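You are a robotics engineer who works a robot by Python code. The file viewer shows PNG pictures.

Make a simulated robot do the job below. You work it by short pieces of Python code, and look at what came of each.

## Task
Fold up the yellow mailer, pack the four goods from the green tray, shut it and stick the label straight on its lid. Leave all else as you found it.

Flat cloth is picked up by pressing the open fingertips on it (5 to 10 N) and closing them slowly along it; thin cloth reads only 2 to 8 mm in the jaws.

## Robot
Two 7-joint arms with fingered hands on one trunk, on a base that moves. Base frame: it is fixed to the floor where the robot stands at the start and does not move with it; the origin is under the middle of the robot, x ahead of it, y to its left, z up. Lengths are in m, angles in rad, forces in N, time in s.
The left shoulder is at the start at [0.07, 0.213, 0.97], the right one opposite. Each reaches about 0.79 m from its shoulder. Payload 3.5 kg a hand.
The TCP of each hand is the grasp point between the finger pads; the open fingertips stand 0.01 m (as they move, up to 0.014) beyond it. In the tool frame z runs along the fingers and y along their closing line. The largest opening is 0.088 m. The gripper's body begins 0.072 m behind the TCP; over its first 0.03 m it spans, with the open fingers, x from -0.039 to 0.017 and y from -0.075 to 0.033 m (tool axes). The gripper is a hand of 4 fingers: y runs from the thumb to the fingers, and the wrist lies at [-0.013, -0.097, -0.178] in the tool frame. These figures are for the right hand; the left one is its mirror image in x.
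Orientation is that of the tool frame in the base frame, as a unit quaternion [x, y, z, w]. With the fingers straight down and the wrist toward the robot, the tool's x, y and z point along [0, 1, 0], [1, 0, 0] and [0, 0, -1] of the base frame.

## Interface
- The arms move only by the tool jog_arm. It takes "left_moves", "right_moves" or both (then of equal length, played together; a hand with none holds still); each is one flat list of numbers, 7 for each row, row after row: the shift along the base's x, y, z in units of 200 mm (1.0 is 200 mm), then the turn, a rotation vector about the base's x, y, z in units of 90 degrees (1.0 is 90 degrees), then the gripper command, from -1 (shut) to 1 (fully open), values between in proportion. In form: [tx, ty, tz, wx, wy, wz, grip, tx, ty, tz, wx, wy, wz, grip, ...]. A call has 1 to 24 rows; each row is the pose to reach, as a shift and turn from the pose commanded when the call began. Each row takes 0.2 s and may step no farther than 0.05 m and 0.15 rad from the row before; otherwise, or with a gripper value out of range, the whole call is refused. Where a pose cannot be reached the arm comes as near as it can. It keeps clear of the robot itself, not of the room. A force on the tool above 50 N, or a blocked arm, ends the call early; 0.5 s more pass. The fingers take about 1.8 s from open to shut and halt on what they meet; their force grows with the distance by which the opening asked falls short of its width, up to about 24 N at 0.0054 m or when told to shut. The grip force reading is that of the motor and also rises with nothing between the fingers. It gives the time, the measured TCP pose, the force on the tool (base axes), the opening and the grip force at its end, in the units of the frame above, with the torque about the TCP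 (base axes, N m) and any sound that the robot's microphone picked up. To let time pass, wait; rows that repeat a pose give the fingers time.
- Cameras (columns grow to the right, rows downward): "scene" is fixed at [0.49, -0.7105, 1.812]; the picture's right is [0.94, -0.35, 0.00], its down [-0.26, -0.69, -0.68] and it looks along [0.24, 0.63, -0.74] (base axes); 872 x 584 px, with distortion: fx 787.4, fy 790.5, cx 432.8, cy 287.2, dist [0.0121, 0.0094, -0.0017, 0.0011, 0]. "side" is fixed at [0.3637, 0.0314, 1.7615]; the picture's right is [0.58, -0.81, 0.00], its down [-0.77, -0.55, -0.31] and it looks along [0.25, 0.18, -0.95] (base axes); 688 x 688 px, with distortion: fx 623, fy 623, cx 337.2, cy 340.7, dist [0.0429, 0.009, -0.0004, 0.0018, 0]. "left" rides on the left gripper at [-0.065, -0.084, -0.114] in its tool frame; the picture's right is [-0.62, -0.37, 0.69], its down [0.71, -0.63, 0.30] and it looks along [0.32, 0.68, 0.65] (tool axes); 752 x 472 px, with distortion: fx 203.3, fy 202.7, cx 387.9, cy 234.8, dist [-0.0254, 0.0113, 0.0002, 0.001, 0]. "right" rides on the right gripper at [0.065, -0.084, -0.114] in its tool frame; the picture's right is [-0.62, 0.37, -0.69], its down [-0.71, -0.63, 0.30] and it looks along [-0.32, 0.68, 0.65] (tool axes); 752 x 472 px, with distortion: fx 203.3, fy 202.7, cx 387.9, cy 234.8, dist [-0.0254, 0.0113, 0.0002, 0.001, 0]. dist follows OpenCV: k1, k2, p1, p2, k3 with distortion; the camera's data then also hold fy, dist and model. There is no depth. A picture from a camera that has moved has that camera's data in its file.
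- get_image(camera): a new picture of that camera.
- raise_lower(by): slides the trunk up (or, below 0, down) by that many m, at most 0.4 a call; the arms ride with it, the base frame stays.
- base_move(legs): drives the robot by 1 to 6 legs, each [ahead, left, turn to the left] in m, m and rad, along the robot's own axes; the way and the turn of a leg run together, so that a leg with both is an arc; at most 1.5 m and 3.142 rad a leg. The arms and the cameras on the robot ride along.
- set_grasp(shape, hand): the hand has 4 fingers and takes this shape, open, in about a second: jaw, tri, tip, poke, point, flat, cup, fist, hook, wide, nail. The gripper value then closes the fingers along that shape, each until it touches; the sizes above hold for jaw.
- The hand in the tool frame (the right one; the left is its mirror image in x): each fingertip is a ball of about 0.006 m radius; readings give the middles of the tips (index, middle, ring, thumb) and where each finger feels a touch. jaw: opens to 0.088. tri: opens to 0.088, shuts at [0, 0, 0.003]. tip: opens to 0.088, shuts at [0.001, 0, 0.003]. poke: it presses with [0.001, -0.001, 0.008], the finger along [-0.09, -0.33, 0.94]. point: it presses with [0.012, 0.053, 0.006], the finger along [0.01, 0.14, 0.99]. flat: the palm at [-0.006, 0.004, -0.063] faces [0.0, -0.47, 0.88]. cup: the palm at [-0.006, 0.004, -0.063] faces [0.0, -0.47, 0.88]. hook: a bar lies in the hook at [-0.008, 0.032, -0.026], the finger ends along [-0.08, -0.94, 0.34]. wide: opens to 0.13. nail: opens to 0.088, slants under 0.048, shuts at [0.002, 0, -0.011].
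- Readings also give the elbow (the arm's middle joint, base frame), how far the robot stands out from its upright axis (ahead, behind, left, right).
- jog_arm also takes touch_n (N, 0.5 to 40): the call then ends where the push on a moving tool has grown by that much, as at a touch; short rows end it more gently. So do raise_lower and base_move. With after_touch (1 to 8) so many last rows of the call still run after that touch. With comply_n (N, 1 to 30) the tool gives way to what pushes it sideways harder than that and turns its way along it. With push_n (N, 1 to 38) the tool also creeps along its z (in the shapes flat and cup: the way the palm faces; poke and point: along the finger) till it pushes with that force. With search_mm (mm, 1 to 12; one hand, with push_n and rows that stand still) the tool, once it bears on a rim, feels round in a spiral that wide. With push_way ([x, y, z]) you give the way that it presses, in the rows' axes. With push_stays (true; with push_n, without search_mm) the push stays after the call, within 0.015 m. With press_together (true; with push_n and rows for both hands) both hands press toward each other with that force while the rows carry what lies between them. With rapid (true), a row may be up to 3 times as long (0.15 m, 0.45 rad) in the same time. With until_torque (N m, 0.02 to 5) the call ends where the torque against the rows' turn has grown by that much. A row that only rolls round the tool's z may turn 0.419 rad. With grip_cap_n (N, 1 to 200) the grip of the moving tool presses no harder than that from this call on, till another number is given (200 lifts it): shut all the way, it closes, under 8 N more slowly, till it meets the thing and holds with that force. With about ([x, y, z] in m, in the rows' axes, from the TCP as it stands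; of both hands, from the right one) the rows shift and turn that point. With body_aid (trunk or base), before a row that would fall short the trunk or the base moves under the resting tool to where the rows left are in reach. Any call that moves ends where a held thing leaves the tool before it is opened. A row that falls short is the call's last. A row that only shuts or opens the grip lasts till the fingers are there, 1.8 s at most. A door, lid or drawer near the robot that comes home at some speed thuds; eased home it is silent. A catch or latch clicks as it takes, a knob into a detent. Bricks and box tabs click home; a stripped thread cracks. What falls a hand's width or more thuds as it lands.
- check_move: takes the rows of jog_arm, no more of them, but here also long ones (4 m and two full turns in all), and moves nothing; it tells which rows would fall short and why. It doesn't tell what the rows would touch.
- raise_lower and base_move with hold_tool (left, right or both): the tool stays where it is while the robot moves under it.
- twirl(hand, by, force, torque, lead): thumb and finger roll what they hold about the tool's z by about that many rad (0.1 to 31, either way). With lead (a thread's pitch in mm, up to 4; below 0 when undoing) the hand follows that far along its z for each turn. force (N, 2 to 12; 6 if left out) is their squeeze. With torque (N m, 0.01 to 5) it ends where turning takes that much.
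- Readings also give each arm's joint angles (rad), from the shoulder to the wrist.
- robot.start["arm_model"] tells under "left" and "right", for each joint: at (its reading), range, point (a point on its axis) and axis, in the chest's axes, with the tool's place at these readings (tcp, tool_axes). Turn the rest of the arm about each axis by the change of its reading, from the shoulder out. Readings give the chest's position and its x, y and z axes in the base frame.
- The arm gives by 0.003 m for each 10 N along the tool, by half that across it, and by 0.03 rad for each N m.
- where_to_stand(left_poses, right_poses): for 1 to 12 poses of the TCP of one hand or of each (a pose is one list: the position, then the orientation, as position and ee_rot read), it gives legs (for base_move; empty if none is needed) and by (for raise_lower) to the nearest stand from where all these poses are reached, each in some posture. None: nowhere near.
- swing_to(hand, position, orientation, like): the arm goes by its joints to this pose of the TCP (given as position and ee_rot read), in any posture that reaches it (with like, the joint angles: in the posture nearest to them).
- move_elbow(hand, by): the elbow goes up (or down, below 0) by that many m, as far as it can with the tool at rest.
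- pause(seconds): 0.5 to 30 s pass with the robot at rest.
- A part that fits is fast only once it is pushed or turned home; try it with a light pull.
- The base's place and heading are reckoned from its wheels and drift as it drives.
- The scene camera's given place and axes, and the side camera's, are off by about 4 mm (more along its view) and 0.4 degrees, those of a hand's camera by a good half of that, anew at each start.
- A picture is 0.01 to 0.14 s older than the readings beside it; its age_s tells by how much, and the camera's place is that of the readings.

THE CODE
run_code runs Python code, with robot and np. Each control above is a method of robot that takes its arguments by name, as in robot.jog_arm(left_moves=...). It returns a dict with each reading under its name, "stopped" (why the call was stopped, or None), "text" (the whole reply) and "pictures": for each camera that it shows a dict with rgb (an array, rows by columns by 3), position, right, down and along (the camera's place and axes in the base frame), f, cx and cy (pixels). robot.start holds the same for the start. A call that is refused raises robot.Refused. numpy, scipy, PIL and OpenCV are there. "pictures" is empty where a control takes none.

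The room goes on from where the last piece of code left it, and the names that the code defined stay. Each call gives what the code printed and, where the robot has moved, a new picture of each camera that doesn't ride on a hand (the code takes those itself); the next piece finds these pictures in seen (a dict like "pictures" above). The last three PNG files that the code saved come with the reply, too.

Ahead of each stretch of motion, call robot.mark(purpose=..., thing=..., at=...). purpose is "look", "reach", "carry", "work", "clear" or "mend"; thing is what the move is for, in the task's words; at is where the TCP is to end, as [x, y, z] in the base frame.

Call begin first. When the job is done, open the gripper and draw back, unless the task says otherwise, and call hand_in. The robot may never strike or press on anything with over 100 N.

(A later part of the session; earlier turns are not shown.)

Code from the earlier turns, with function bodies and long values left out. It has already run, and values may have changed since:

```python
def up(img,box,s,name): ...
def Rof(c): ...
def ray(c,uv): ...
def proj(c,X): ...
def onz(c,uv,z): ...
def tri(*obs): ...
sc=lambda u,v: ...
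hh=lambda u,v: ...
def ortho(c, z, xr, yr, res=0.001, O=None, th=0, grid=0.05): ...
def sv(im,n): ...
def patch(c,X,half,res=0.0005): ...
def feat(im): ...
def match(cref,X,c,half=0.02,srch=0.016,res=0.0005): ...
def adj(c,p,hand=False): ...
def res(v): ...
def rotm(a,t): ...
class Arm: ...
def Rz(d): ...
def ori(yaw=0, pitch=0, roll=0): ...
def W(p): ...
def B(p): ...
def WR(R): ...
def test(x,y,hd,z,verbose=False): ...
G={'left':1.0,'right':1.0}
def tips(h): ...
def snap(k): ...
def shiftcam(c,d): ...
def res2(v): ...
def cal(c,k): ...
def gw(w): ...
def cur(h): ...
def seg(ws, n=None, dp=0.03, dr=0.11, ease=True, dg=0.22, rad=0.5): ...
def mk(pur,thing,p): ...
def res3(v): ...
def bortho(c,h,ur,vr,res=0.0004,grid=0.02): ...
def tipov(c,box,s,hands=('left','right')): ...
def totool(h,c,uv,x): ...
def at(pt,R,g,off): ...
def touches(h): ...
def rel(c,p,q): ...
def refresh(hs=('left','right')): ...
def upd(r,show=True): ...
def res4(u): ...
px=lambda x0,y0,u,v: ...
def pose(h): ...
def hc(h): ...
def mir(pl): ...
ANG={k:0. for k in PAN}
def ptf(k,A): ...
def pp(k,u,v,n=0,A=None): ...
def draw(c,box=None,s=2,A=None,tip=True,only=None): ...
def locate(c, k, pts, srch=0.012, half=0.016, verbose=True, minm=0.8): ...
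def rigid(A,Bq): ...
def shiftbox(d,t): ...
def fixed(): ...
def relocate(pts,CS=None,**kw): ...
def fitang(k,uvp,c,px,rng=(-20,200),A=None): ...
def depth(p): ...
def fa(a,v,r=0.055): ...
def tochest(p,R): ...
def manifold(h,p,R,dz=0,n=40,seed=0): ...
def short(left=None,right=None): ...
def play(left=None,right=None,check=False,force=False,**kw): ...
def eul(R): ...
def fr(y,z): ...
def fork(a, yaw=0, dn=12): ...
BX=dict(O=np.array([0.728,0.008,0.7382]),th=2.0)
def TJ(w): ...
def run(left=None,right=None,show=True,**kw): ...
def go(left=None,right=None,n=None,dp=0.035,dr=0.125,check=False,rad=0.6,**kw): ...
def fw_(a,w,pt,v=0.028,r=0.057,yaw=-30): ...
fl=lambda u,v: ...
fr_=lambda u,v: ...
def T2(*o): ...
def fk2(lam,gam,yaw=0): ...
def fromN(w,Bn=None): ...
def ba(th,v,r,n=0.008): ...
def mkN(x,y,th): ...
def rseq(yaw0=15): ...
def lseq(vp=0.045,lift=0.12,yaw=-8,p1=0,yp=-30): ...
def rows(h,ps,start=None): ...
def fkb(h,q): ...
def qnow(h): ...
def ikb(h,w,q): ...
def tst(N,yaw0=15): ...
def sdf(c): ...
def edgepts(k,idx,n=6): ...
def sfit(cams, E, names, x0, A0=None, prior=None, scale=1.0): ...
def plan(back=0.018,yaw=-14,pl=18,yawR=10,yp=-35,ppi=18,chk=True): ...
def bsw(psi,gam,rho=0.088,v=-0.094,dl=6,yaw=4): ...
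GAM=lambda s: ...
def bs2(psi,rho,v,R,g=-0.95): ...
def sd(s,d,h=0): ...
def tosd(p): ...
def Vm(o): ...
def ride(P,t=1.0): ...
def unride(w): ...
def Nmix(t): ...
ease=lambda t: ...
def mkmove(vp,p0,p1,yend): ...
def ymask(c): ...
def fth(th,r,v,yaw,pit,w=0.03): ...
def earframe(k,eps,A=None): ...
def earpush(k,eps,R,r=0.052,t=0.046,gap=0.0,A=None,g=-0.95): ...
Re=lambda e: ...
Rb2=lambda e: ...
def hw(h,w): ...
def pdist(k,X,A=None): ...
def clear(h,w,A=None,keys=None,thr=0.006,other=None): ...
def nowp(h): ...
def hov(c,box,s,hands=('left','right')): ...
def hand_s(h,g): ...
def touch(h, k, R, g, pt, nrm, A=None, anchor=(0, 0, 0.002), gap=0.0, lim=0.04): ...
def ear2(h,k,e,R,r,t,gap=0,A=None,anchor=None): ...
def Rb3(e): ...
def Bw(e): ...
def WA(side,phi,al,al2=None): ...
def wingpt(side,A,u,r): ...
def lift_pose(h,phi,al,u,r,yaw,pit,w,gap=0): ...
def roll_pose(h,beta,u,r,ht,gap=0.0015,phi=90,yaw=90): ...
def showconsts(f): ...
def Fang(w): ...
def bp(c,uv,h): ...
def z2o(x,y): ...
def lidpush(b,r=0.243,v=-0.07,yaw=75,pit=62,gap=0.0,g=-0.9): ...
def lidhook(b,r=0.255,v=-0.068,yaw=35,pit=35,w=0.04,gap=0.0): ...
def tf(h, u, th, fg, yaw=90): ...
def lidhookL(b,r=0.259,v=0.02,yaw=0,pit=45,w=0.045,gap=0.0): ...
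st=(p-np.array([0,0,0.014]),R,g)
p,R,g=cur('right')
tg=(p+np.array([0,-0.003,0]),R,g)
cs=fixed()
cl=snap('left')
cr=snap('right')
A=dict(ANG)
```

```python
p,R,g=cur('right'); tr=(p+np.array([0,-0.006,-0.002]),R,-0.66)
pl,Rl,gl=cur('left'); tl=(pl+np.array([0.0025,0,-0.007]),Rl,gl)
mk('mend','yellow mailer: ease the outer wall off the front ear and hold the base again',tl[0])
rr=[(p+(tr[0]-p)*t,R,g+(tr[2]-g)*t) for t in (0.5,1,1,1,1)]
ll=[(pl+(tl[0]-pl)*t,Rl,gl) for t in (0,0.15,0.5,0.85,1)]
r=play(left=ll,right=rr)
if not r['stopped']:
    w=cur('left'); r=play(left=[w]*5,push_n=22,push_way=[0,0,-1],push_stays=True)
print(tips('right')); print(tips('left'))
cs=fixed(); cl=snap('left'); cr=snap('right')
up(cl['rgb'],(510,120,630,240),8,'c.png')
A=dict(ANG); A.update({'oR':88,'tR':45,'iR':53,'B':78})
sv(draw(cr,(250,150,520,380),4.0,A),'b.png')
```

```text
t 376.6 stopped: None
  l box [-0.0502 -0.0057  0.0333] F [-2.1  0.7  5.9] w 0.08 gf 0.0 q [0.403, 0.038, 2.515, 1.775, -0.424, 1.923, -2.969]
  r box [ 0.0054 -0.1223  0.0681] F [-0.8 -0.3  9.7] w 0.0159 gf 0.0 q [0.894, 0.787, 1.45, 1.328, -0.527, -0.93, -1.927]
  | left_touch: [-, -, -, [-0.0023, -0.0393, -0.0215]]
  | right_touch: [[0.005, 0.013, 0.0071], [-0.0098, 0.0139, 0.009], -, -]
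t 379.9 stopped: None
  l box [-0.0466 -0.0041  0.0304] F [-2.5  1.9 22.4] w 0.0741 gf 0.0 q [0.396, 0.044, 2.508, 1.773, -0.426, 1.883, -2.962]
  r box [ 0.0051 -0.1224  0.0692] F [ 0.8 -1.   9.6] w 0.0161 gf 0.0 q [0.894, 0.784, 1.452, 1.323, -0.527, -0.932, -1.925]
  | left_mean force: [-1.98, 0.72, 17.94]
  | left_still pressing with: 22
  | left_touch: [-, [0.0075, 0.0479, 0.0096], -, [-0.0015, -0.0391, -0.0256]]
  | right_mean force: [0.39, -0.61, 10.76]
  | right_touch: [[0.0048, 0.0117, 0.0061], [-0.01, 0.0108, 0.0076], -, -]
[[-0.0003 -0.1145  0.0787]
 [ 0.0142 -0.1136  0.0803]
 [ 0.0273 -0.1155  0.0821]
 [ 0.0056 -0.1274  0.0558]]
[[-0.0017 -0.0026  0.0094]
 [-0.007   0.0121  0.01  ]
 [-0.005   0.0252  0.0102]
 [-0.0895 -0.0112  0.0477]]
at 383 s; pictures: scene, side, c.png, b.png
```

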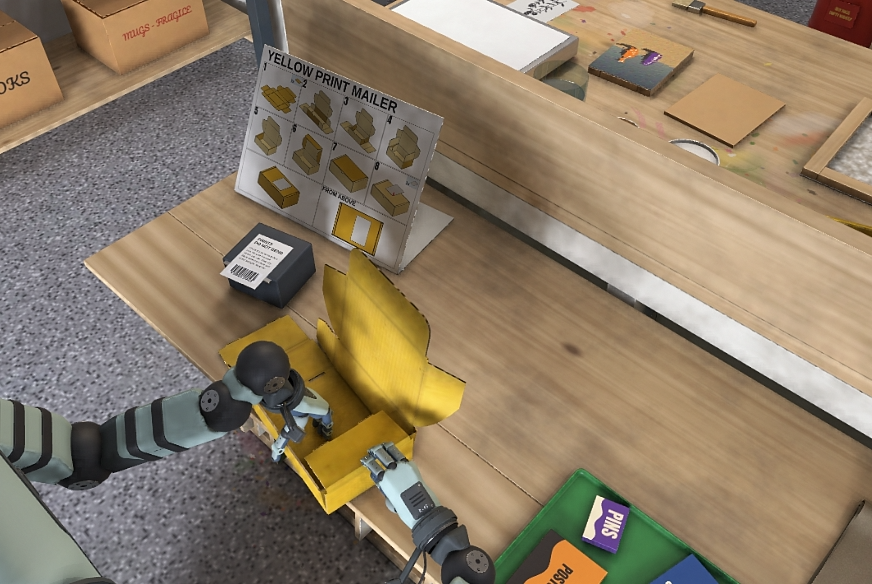

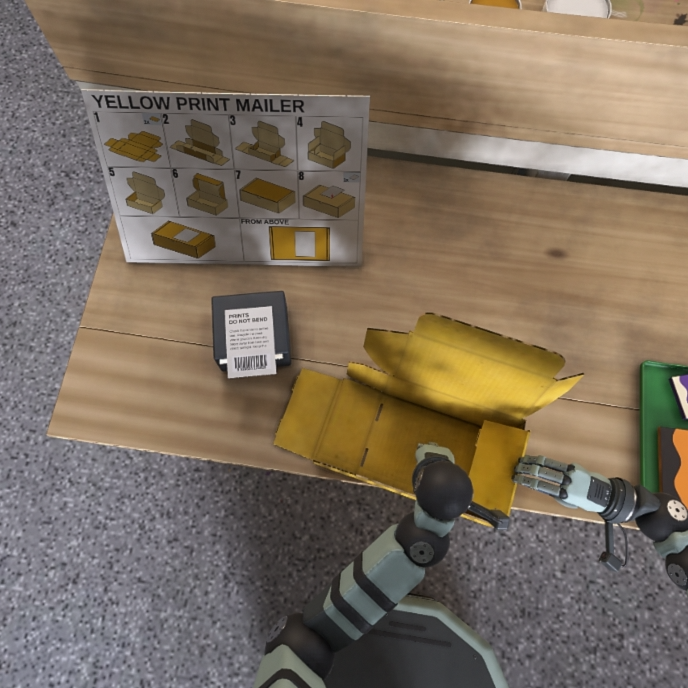

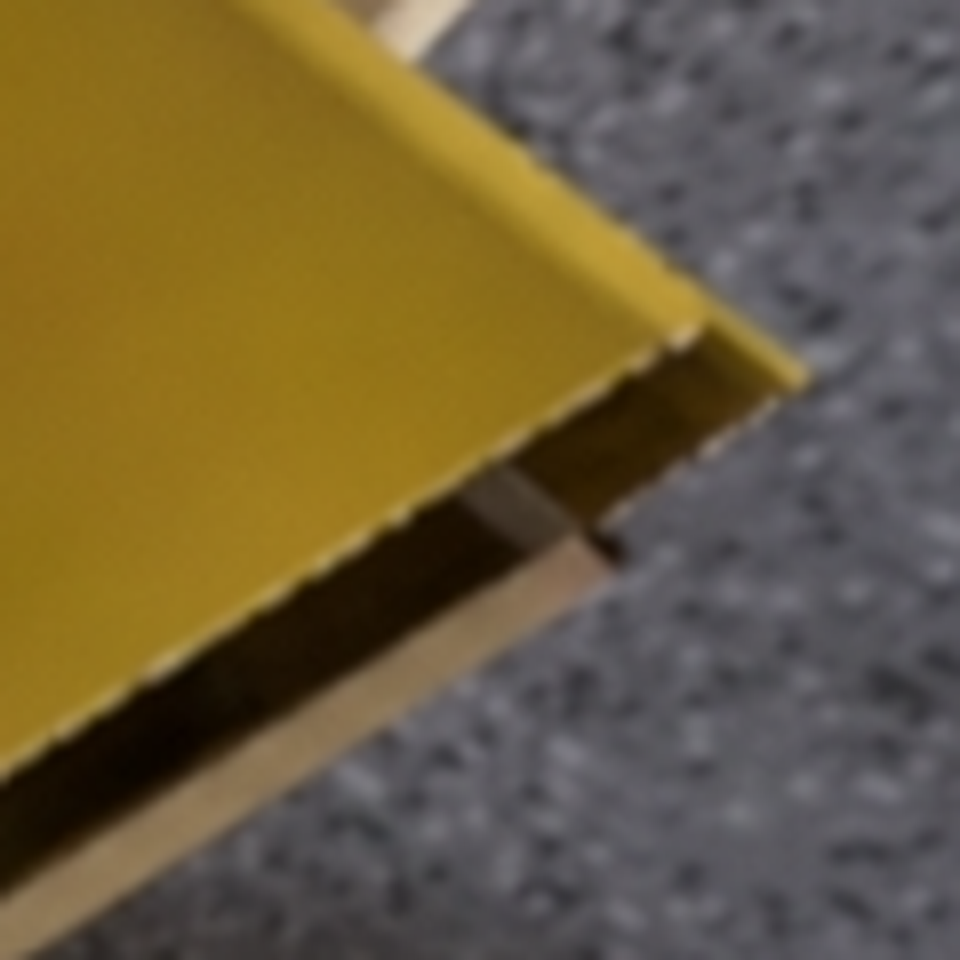

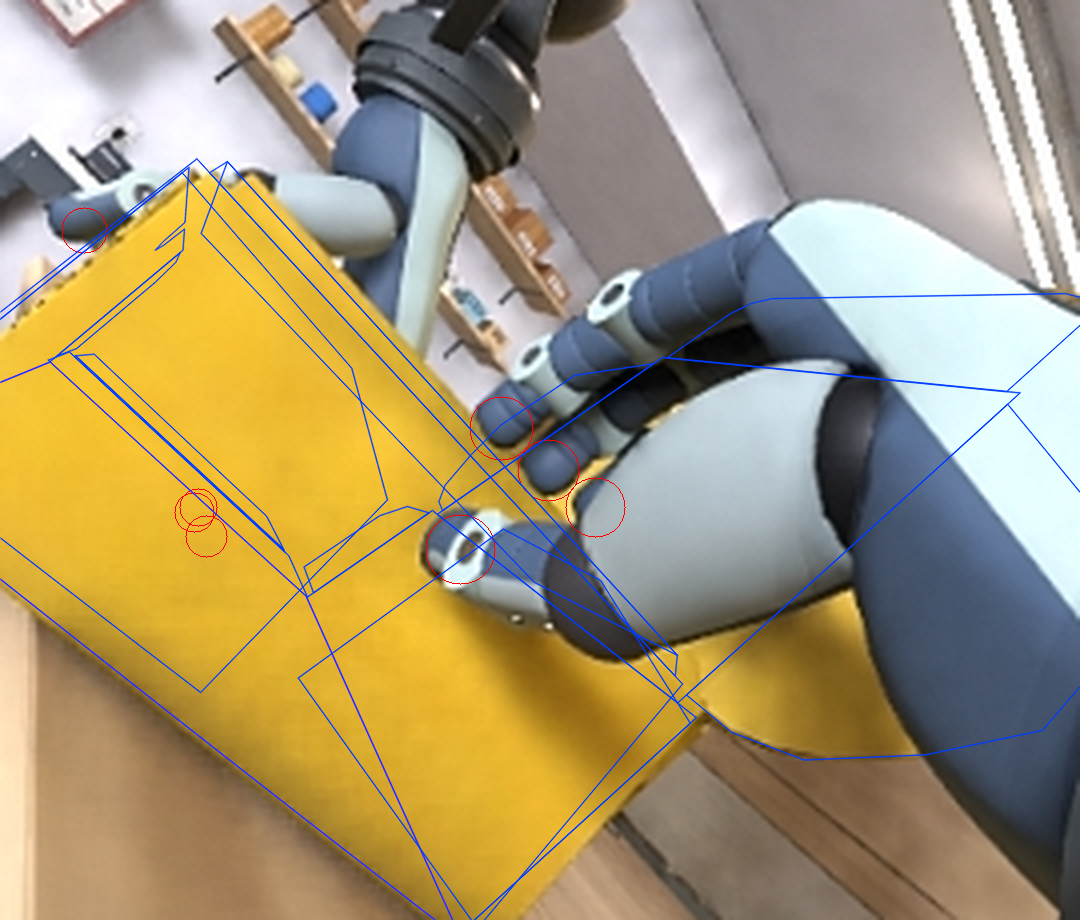

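```python
w=cur('right')
mk('work','yellow mailer: press the top of the right side wall down',w[0]+np.array([0,0,-0.004]))
r=play(right=[w]*7,push_n=32,push_way=[0,0,-1],push_stays=True)
print(tips('right'))
cs=fixed(); cl=snap('left'); cr=snap('right')
up(cl['rgb'],(510,120,630,240),8,'c.png')
A=dict(ANG); A.update({'oR':88,'tR':60,'iR':53,'B':78})
sv(draw(cr,(250,150,520,380),4.0,A),'b.png')
sv(draw(cs['scene'],(260,230,520,560),3.0,A),'a.png')
```

```text
t 386.3 stopped: None
  l box [-0.0517 -0.0052  0.0305] F [-8.5  0.9 20.7] w 0.0756 gf 0.1 q [0.394, 0.049, 2.501, 1.777, -0.426, 1.887, -2.953]
  r box [ 0.0038 -0.1209  0.0646] F [ 2.7  1.5 32. ] w 0.0172 gf 0.1 q [0.853, 0.742, 1.482, 1.248, -0.567, -0.981, -1.918]
  | left_mean force: [-9.44, -0.97, 21.75]
  | left_still pressing with: 22
  | left_touch: [-, [0.008, 0.0533, 0.0082], -, [-0.0021, -0.0381, -0.0247]]
  | right_mean force: [1.55, 0.6, 24.24]
  | right_still pressing with: 32
  | right_touch: [[0.0082, 0.0174, 0.0096], [-0.0092, 0.0156, 0.0094], [-0.0241, 0.014, 0.0061], -]
[[-0.0027 -0.1093  0.0772]
 [ 0.0127 -0.1084  0.0791]
 [ 0.0262 -0.1128  0.0779]
 [ 0.0045 -0.1255  0.051 ]]
at 390 s; pictures: scene, side, c.png, b.png, a.png
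```

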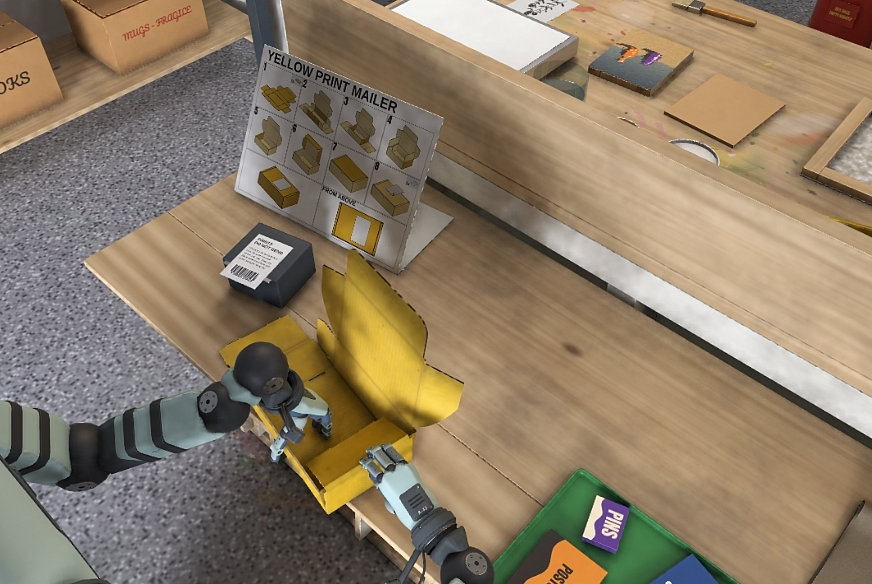

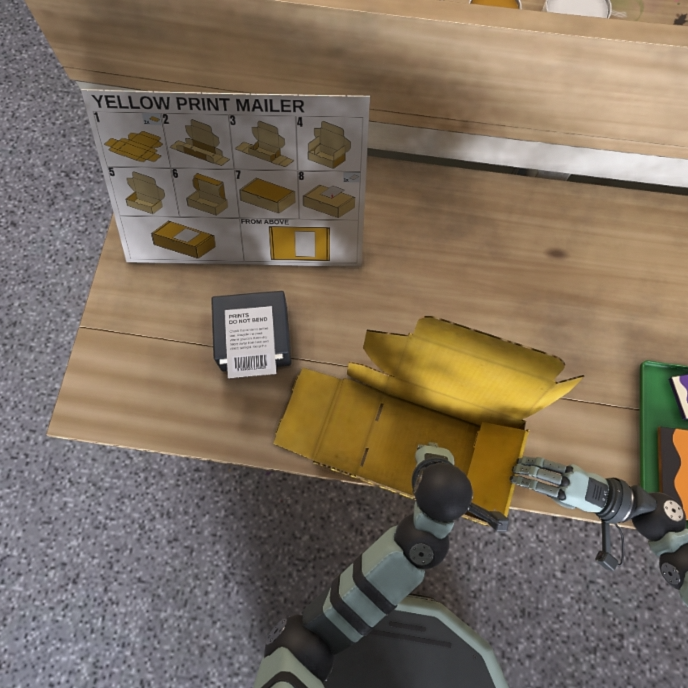

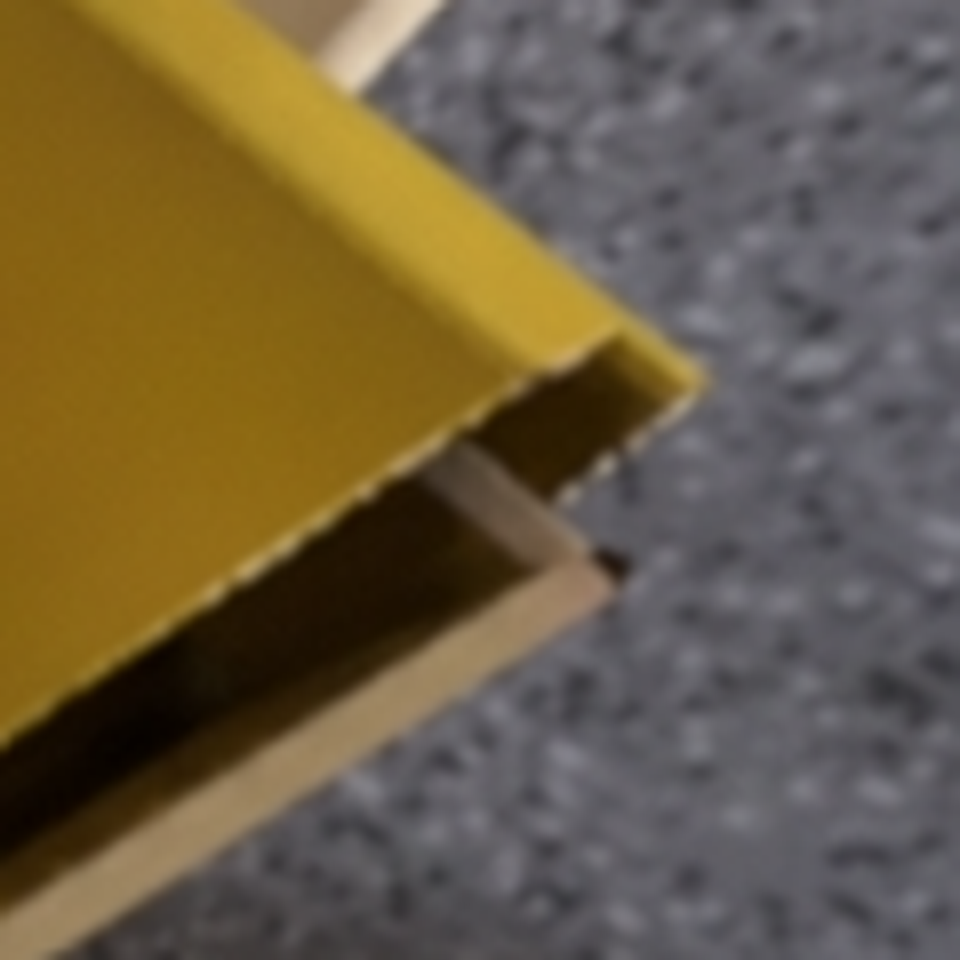

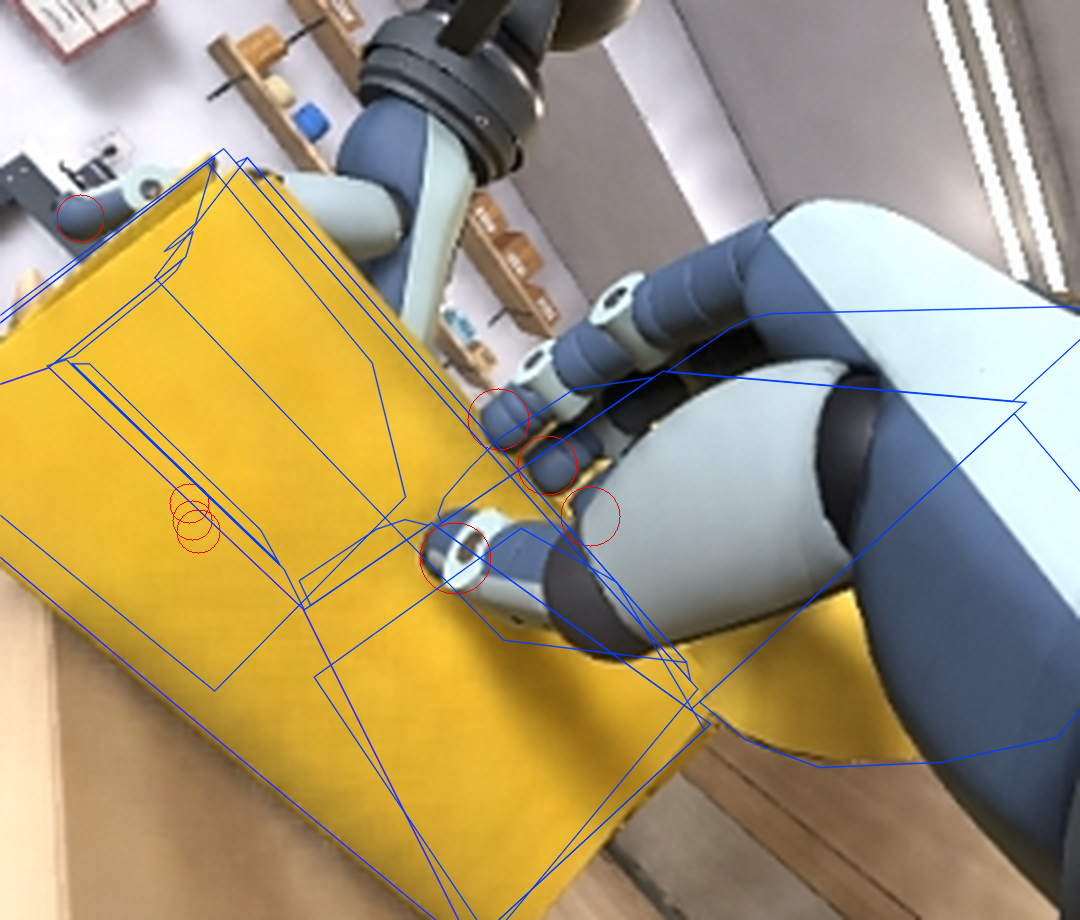

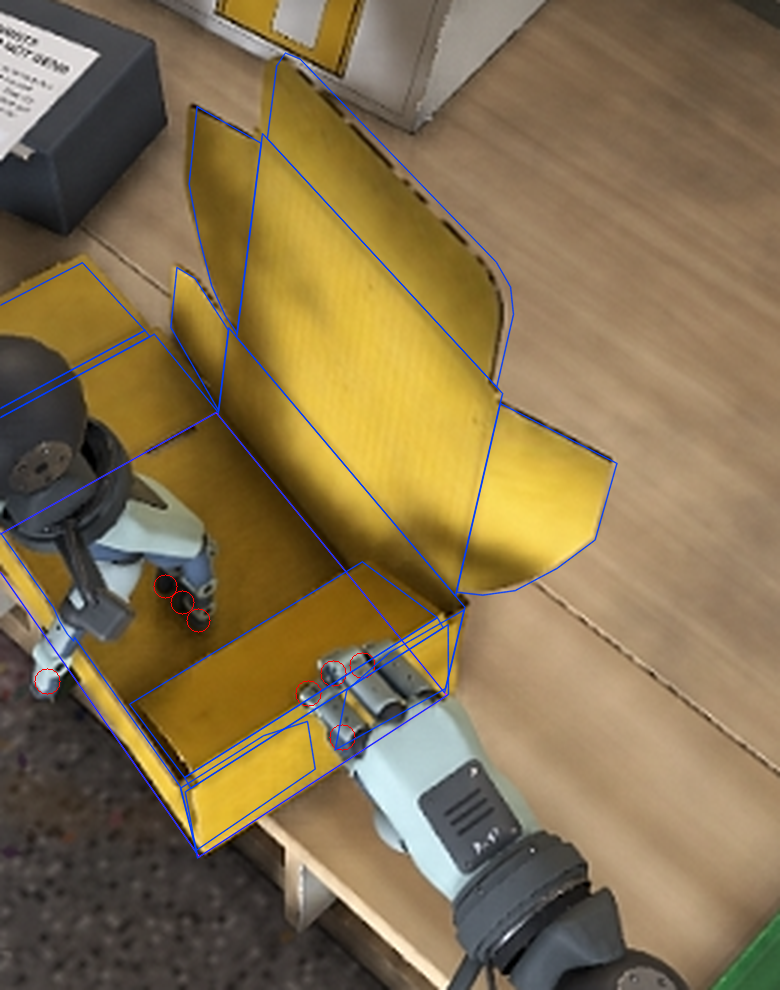

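```python
Q=[tf('right',0.012,a,b) for a,b in [((-0.1255,0.060),(-0.110,0.0865)),((-0.1248,0.055),(-0.087,0.093)),((-0.1245,0.050),(-0.065,0.089))]]
st=(np.array([0.0051,-0.1224,0.047]),ori(90,58.7),G['right'])
rw=[(st[0]+(Q[0][0]-st[0])*t,st[1],st[2]) for t in (0.4,0.8)]+seg([(st[0]+(Q[0][0]-st[0])*0.8,st[1],st[2])]+Q,dp=0.01,dr=0.08,dg=0.15)
for w in Q: print(np.round(w[0],4),eul(w[1]),round(w[2],2))
print(len(rw))
mk('work','yellow mailer: roll the right inner wall down',rw[-1][0])
r=play(right=rw,start={'right':st},force=True)
print(tips('right'), eul(cur('right')[1]))
cs=fixed(); cl=snap('left')
up(cl['rgb'],(510,120,630,240),8,'c.png')
A=dict(ANG); A.update({'oR':87.5,'tR':32,'iR':55,'B':78})
sv(draw(cs['scene'],(260,230,520,560),3.0,A),'a.png')
```

```text
[ 0.003  -0.1198  0.0747] [90.  61.5  0. ] -0.59
[ 0.003  -0.1075  0.0759] [90.  46.2  0. ] -0.07
[ 0.003  -0.0959  0.0717] [90. 34.  0.] 0.33
11
t 394.5 stopped: None
  l box [-0.0488 -0.0047  0.0305] F [-8.2  0.6 23.4] w 0.0762 gf 0.1 q [0.398, 0.049, 2.499, 1.78, -0.426, 1.892, -2.951]
  r box [ 0.0023 -0.0961  0.0734] F [-0.  -1.5 -0.7] w 0.059 gf 0.1 q [1.342, 0.822, 1.161, 1.637, -0.103, -0.489, -1.986]
  | left_still pressing with: 22
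  | left_touch: [-, [0.007, 0.0511, 0.0099], -, [-0.0016, -0.0377, -0.0245]]
  | right_touch: [-, -, -, [0.0002, -0.0323, 0.0049]]
[[-0.003  -0.0647  0.0913]
 [ 0.0112 -0.0661  0.091 ]
 [ 0.0244 -0.0666  0.0946]
 [ 0.0027 -0.1249  0.0507]] [90.7 35.5 -0.7]
at 397 s; pictures: scene, side, c.png, a.png
```

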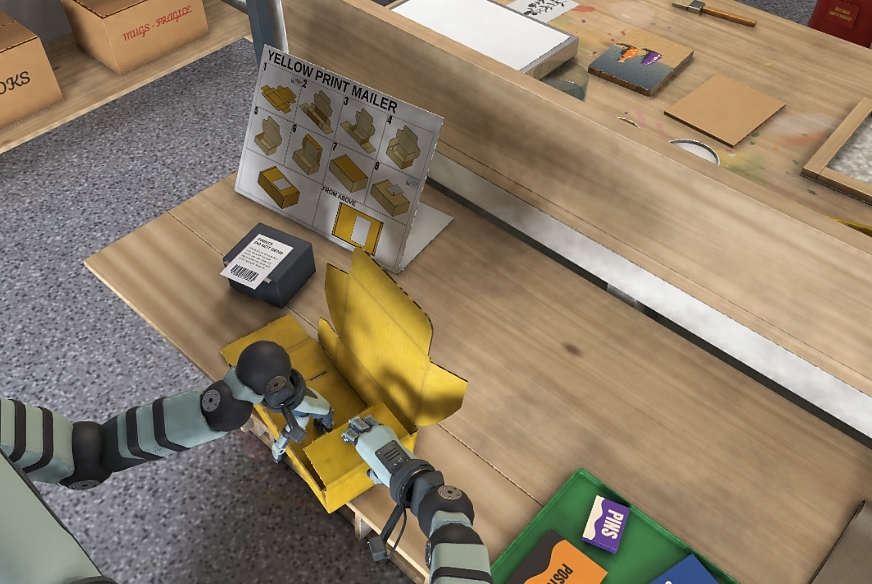

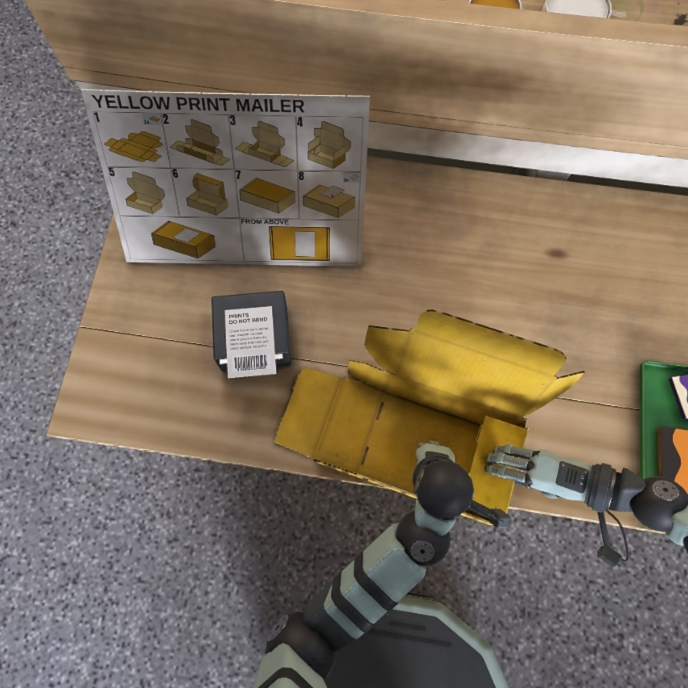

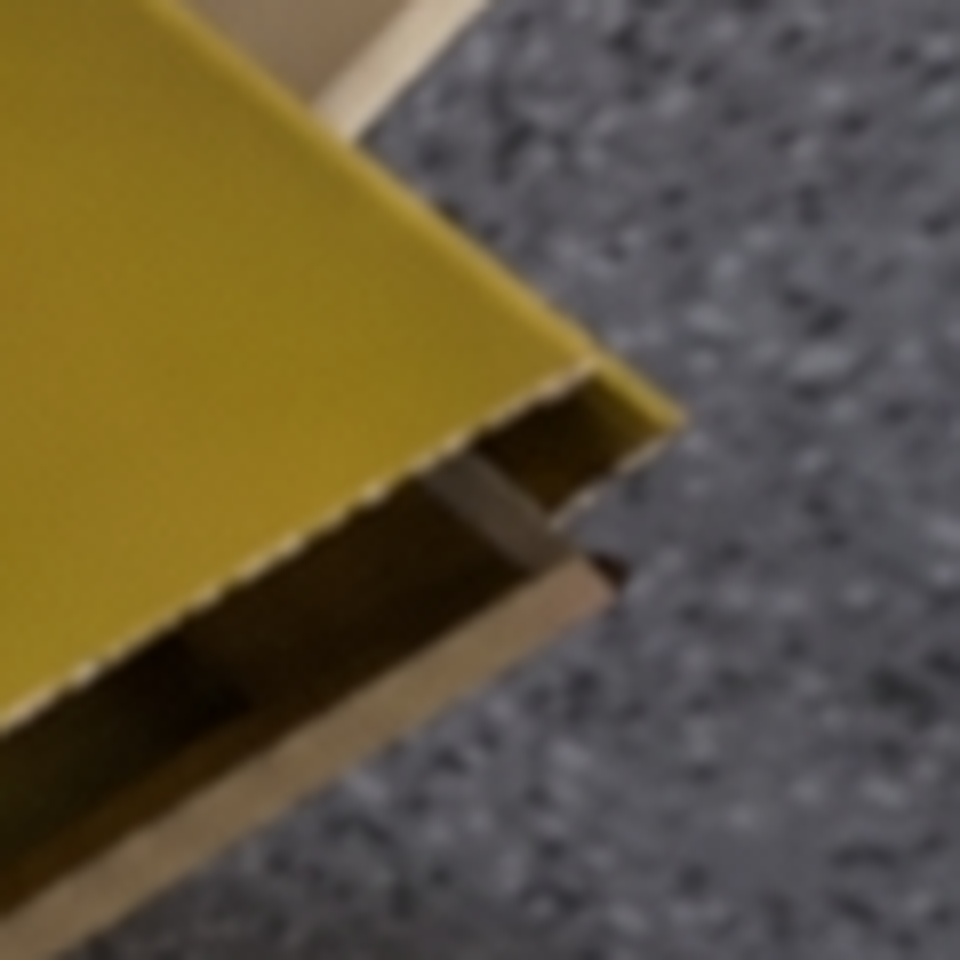

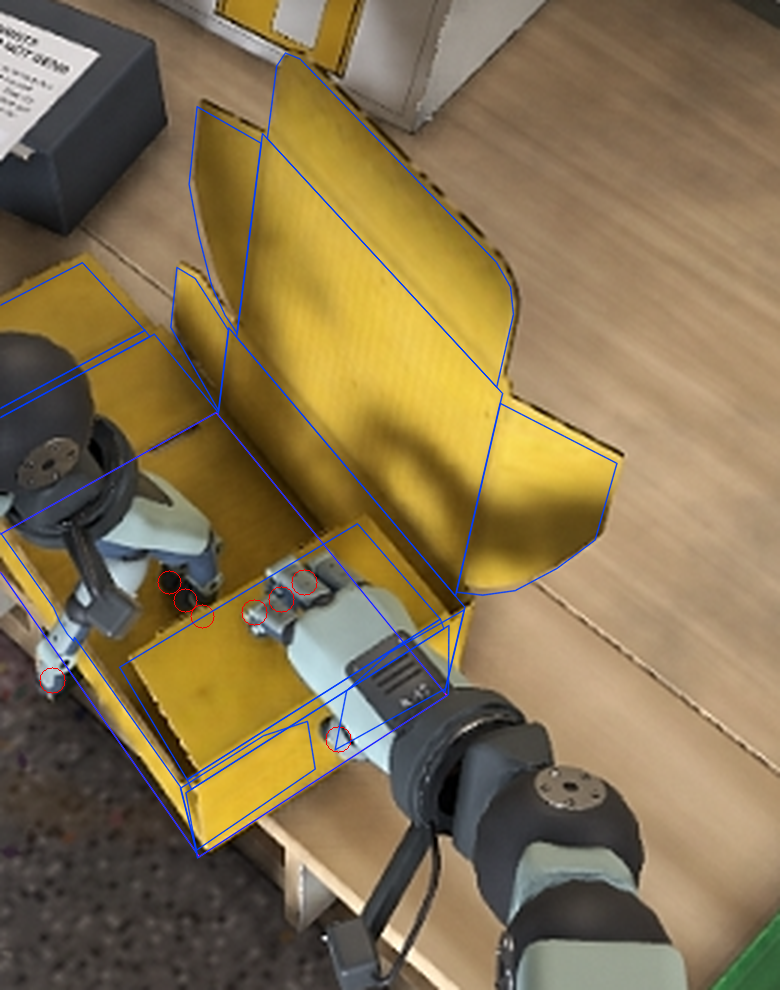

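```python
BX['O']=BX['O']+Rz(BX['th'])@np.array([0.004,-0.0023,0])
ANG.update({'oR':87.5,'tR':32,'iR':55,'B':78,'F':86})
def rollp(h,beta,r,ht,u=0.008,phi=87.5,strip=None,tg=0.0004):
    m=1 if h=='right' else -1
    s=beta/2 if strip is None else strip
    a=np.radians(90-phi); 
    e=lambda d:np.array([np.sin(d),np.cos(d)])   # (inward, up)
    H=np.array([0,0.001])+0.0693*e(-a); Rg=H+0.0057*e(np.radians(s)-a); b=np.radians(beta)-a
    n=np.array([-np.cos(b),np.sin(b)]); fg=Rg+r*e(b)+n*0.0073
    th=np.array([-(ht-0.001)*np.tan(a)-0.008-tg,ht])
    cv=lambda x:(m*(-0.112+x[0]),x[1])
    return tf(h,u,cv(th),cv(fg))
SR=[(92,0.047,0.050,35),(112,0.046,0.046,45),(132,0.044,0.042,55),(150,0.042,0.038,62),(166,0.040,0.035,68)]
PR=[rollp('right',b,r_,ht,strip=s) for b,r_,ht,s in SR]
for w in PR:
    X,r_,N=hw('right',w); N=list(N); print(np.round(w[0],4),eul(w[1]),round(w[2],2),np.round(X[N.index('ttip')],4),np.round(X[N.index('mtip')],4))
print(tips('right'))
rw=seg([cur('right')]+PR,dp=0.006,dr=0.06,dg=0.1)
print(len(rw),short(right=rw))
```

```text
[-0.001  -0.0948  0.0687] [90.  30.5  0. ] 0.22 [-0.001  -0.1225  0.05  ] [ 0.008  -0.065   0.0828]
[-0.001  -0.0945  0.0584] [90.  20.3  0. ] 0.09 [-0.001  -0.1224  0.046 ] [ 0.008  -0.0654  0.066 ]
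[-0.001  -0.0973  0.0492] [90.  11.7  0. ] -0.12 [-0.001  -0.1222  0.042 ] [ 0.008  -0.0719  0.0513]
[-0.001  -0.1017  0.0423] [90.   6.5  0. ] -0.36 [-0.001 -0.122  0.038] [ 0.008  -0.0814  0.0416]
[-0.001  -0.1066  0.0382] [90.   4.4  0. ] -0.59 [-0.001  -0.1219  0.035 ] [ 0.008  -0.0915  0.0363]
[[-0.007  -0.0624  0.0913]
 [ 0.0072 -0.0638  0.091 ]
 [ 0.0204 -0.0643  0.0946]
 [-0.0013 -0.1226  0.0507]]
15 None
at 400 s; pictures: scene, side
```

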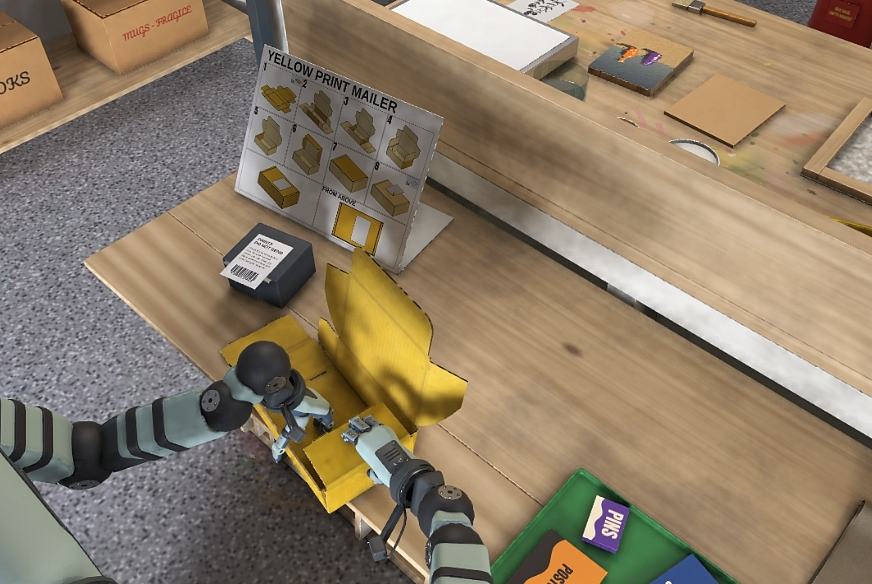

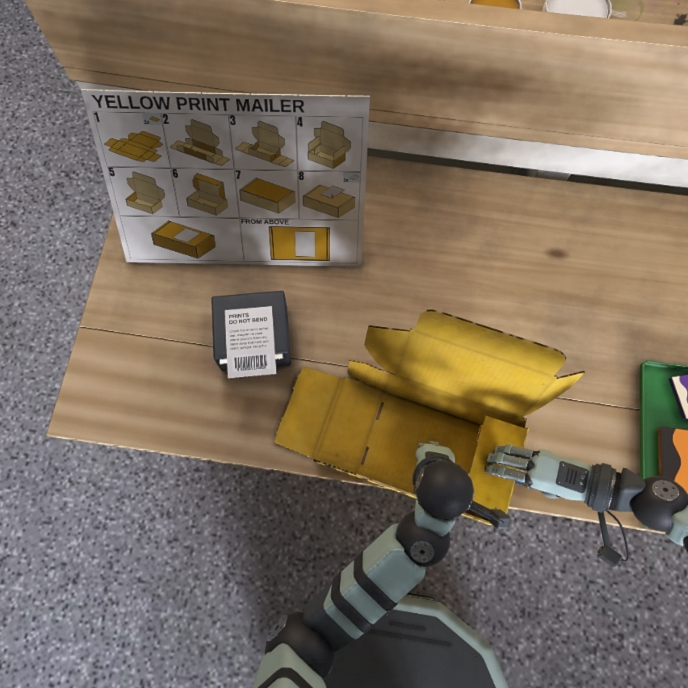

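```python
mk('work','yellow mailer: roll the right inner wall down',rw[-1][0])
r=play(right=rw,touch_n=12)
print(tips('right'), eul(cur('right')[1]))
cs=fixed(); cl=snap('left')
A=dict(ANG); A.update({'oR':87.5,'tR':68,'iR':98,'B':78})
sv(draw(cl,(330,0,630,270),3.4,A),'b.png')
up(cl['rgb'],(440,60,620,240),5.5,'c.png')
sv(draw(cs['scene'],(260,230,520,560),3.0,A),'a.png')
```

```text
t 404.4 stopped: None
  l box [-0.0527 -0.0027  0.031 ] F [-6.1 -1.4 22.2] w 0.0757 gf 0.1 q [0.394, 0.047, 2.499, 1.782, -0.426, 1.885, -2.955]
  r box [-0.0007 -0.1016  0.0442] F [-0.4  6.2  8.3] w 0.0351 gf 4.7 q [1.606, 0.632, 1.059, 1.677, 0.379, -0.215, -1.854]
  | left_still pressing with: 22
  | left_touch: [-, [0.0074, 0.0528, 0.0085], -, [-0.0014, -0.0394, -0.025]]
  | right_touch: [[0.0071, 0.0227, 0.0056], [-0.01, 0.0247, 0.0082], [-0.0239, 0.0207, 0.0024], -]
[[-0.007  -0.0748  0.0431]
 [ 0.0086 -0.0744  0.0433]
 [ 0.0219 -0.0765  0.0463]
 [ 0.0005 -0.1179  0.0406]] [90.4  5.1 -0.3]
at 407 s; pictures: scene, side, b.png, c.png, a.png
```

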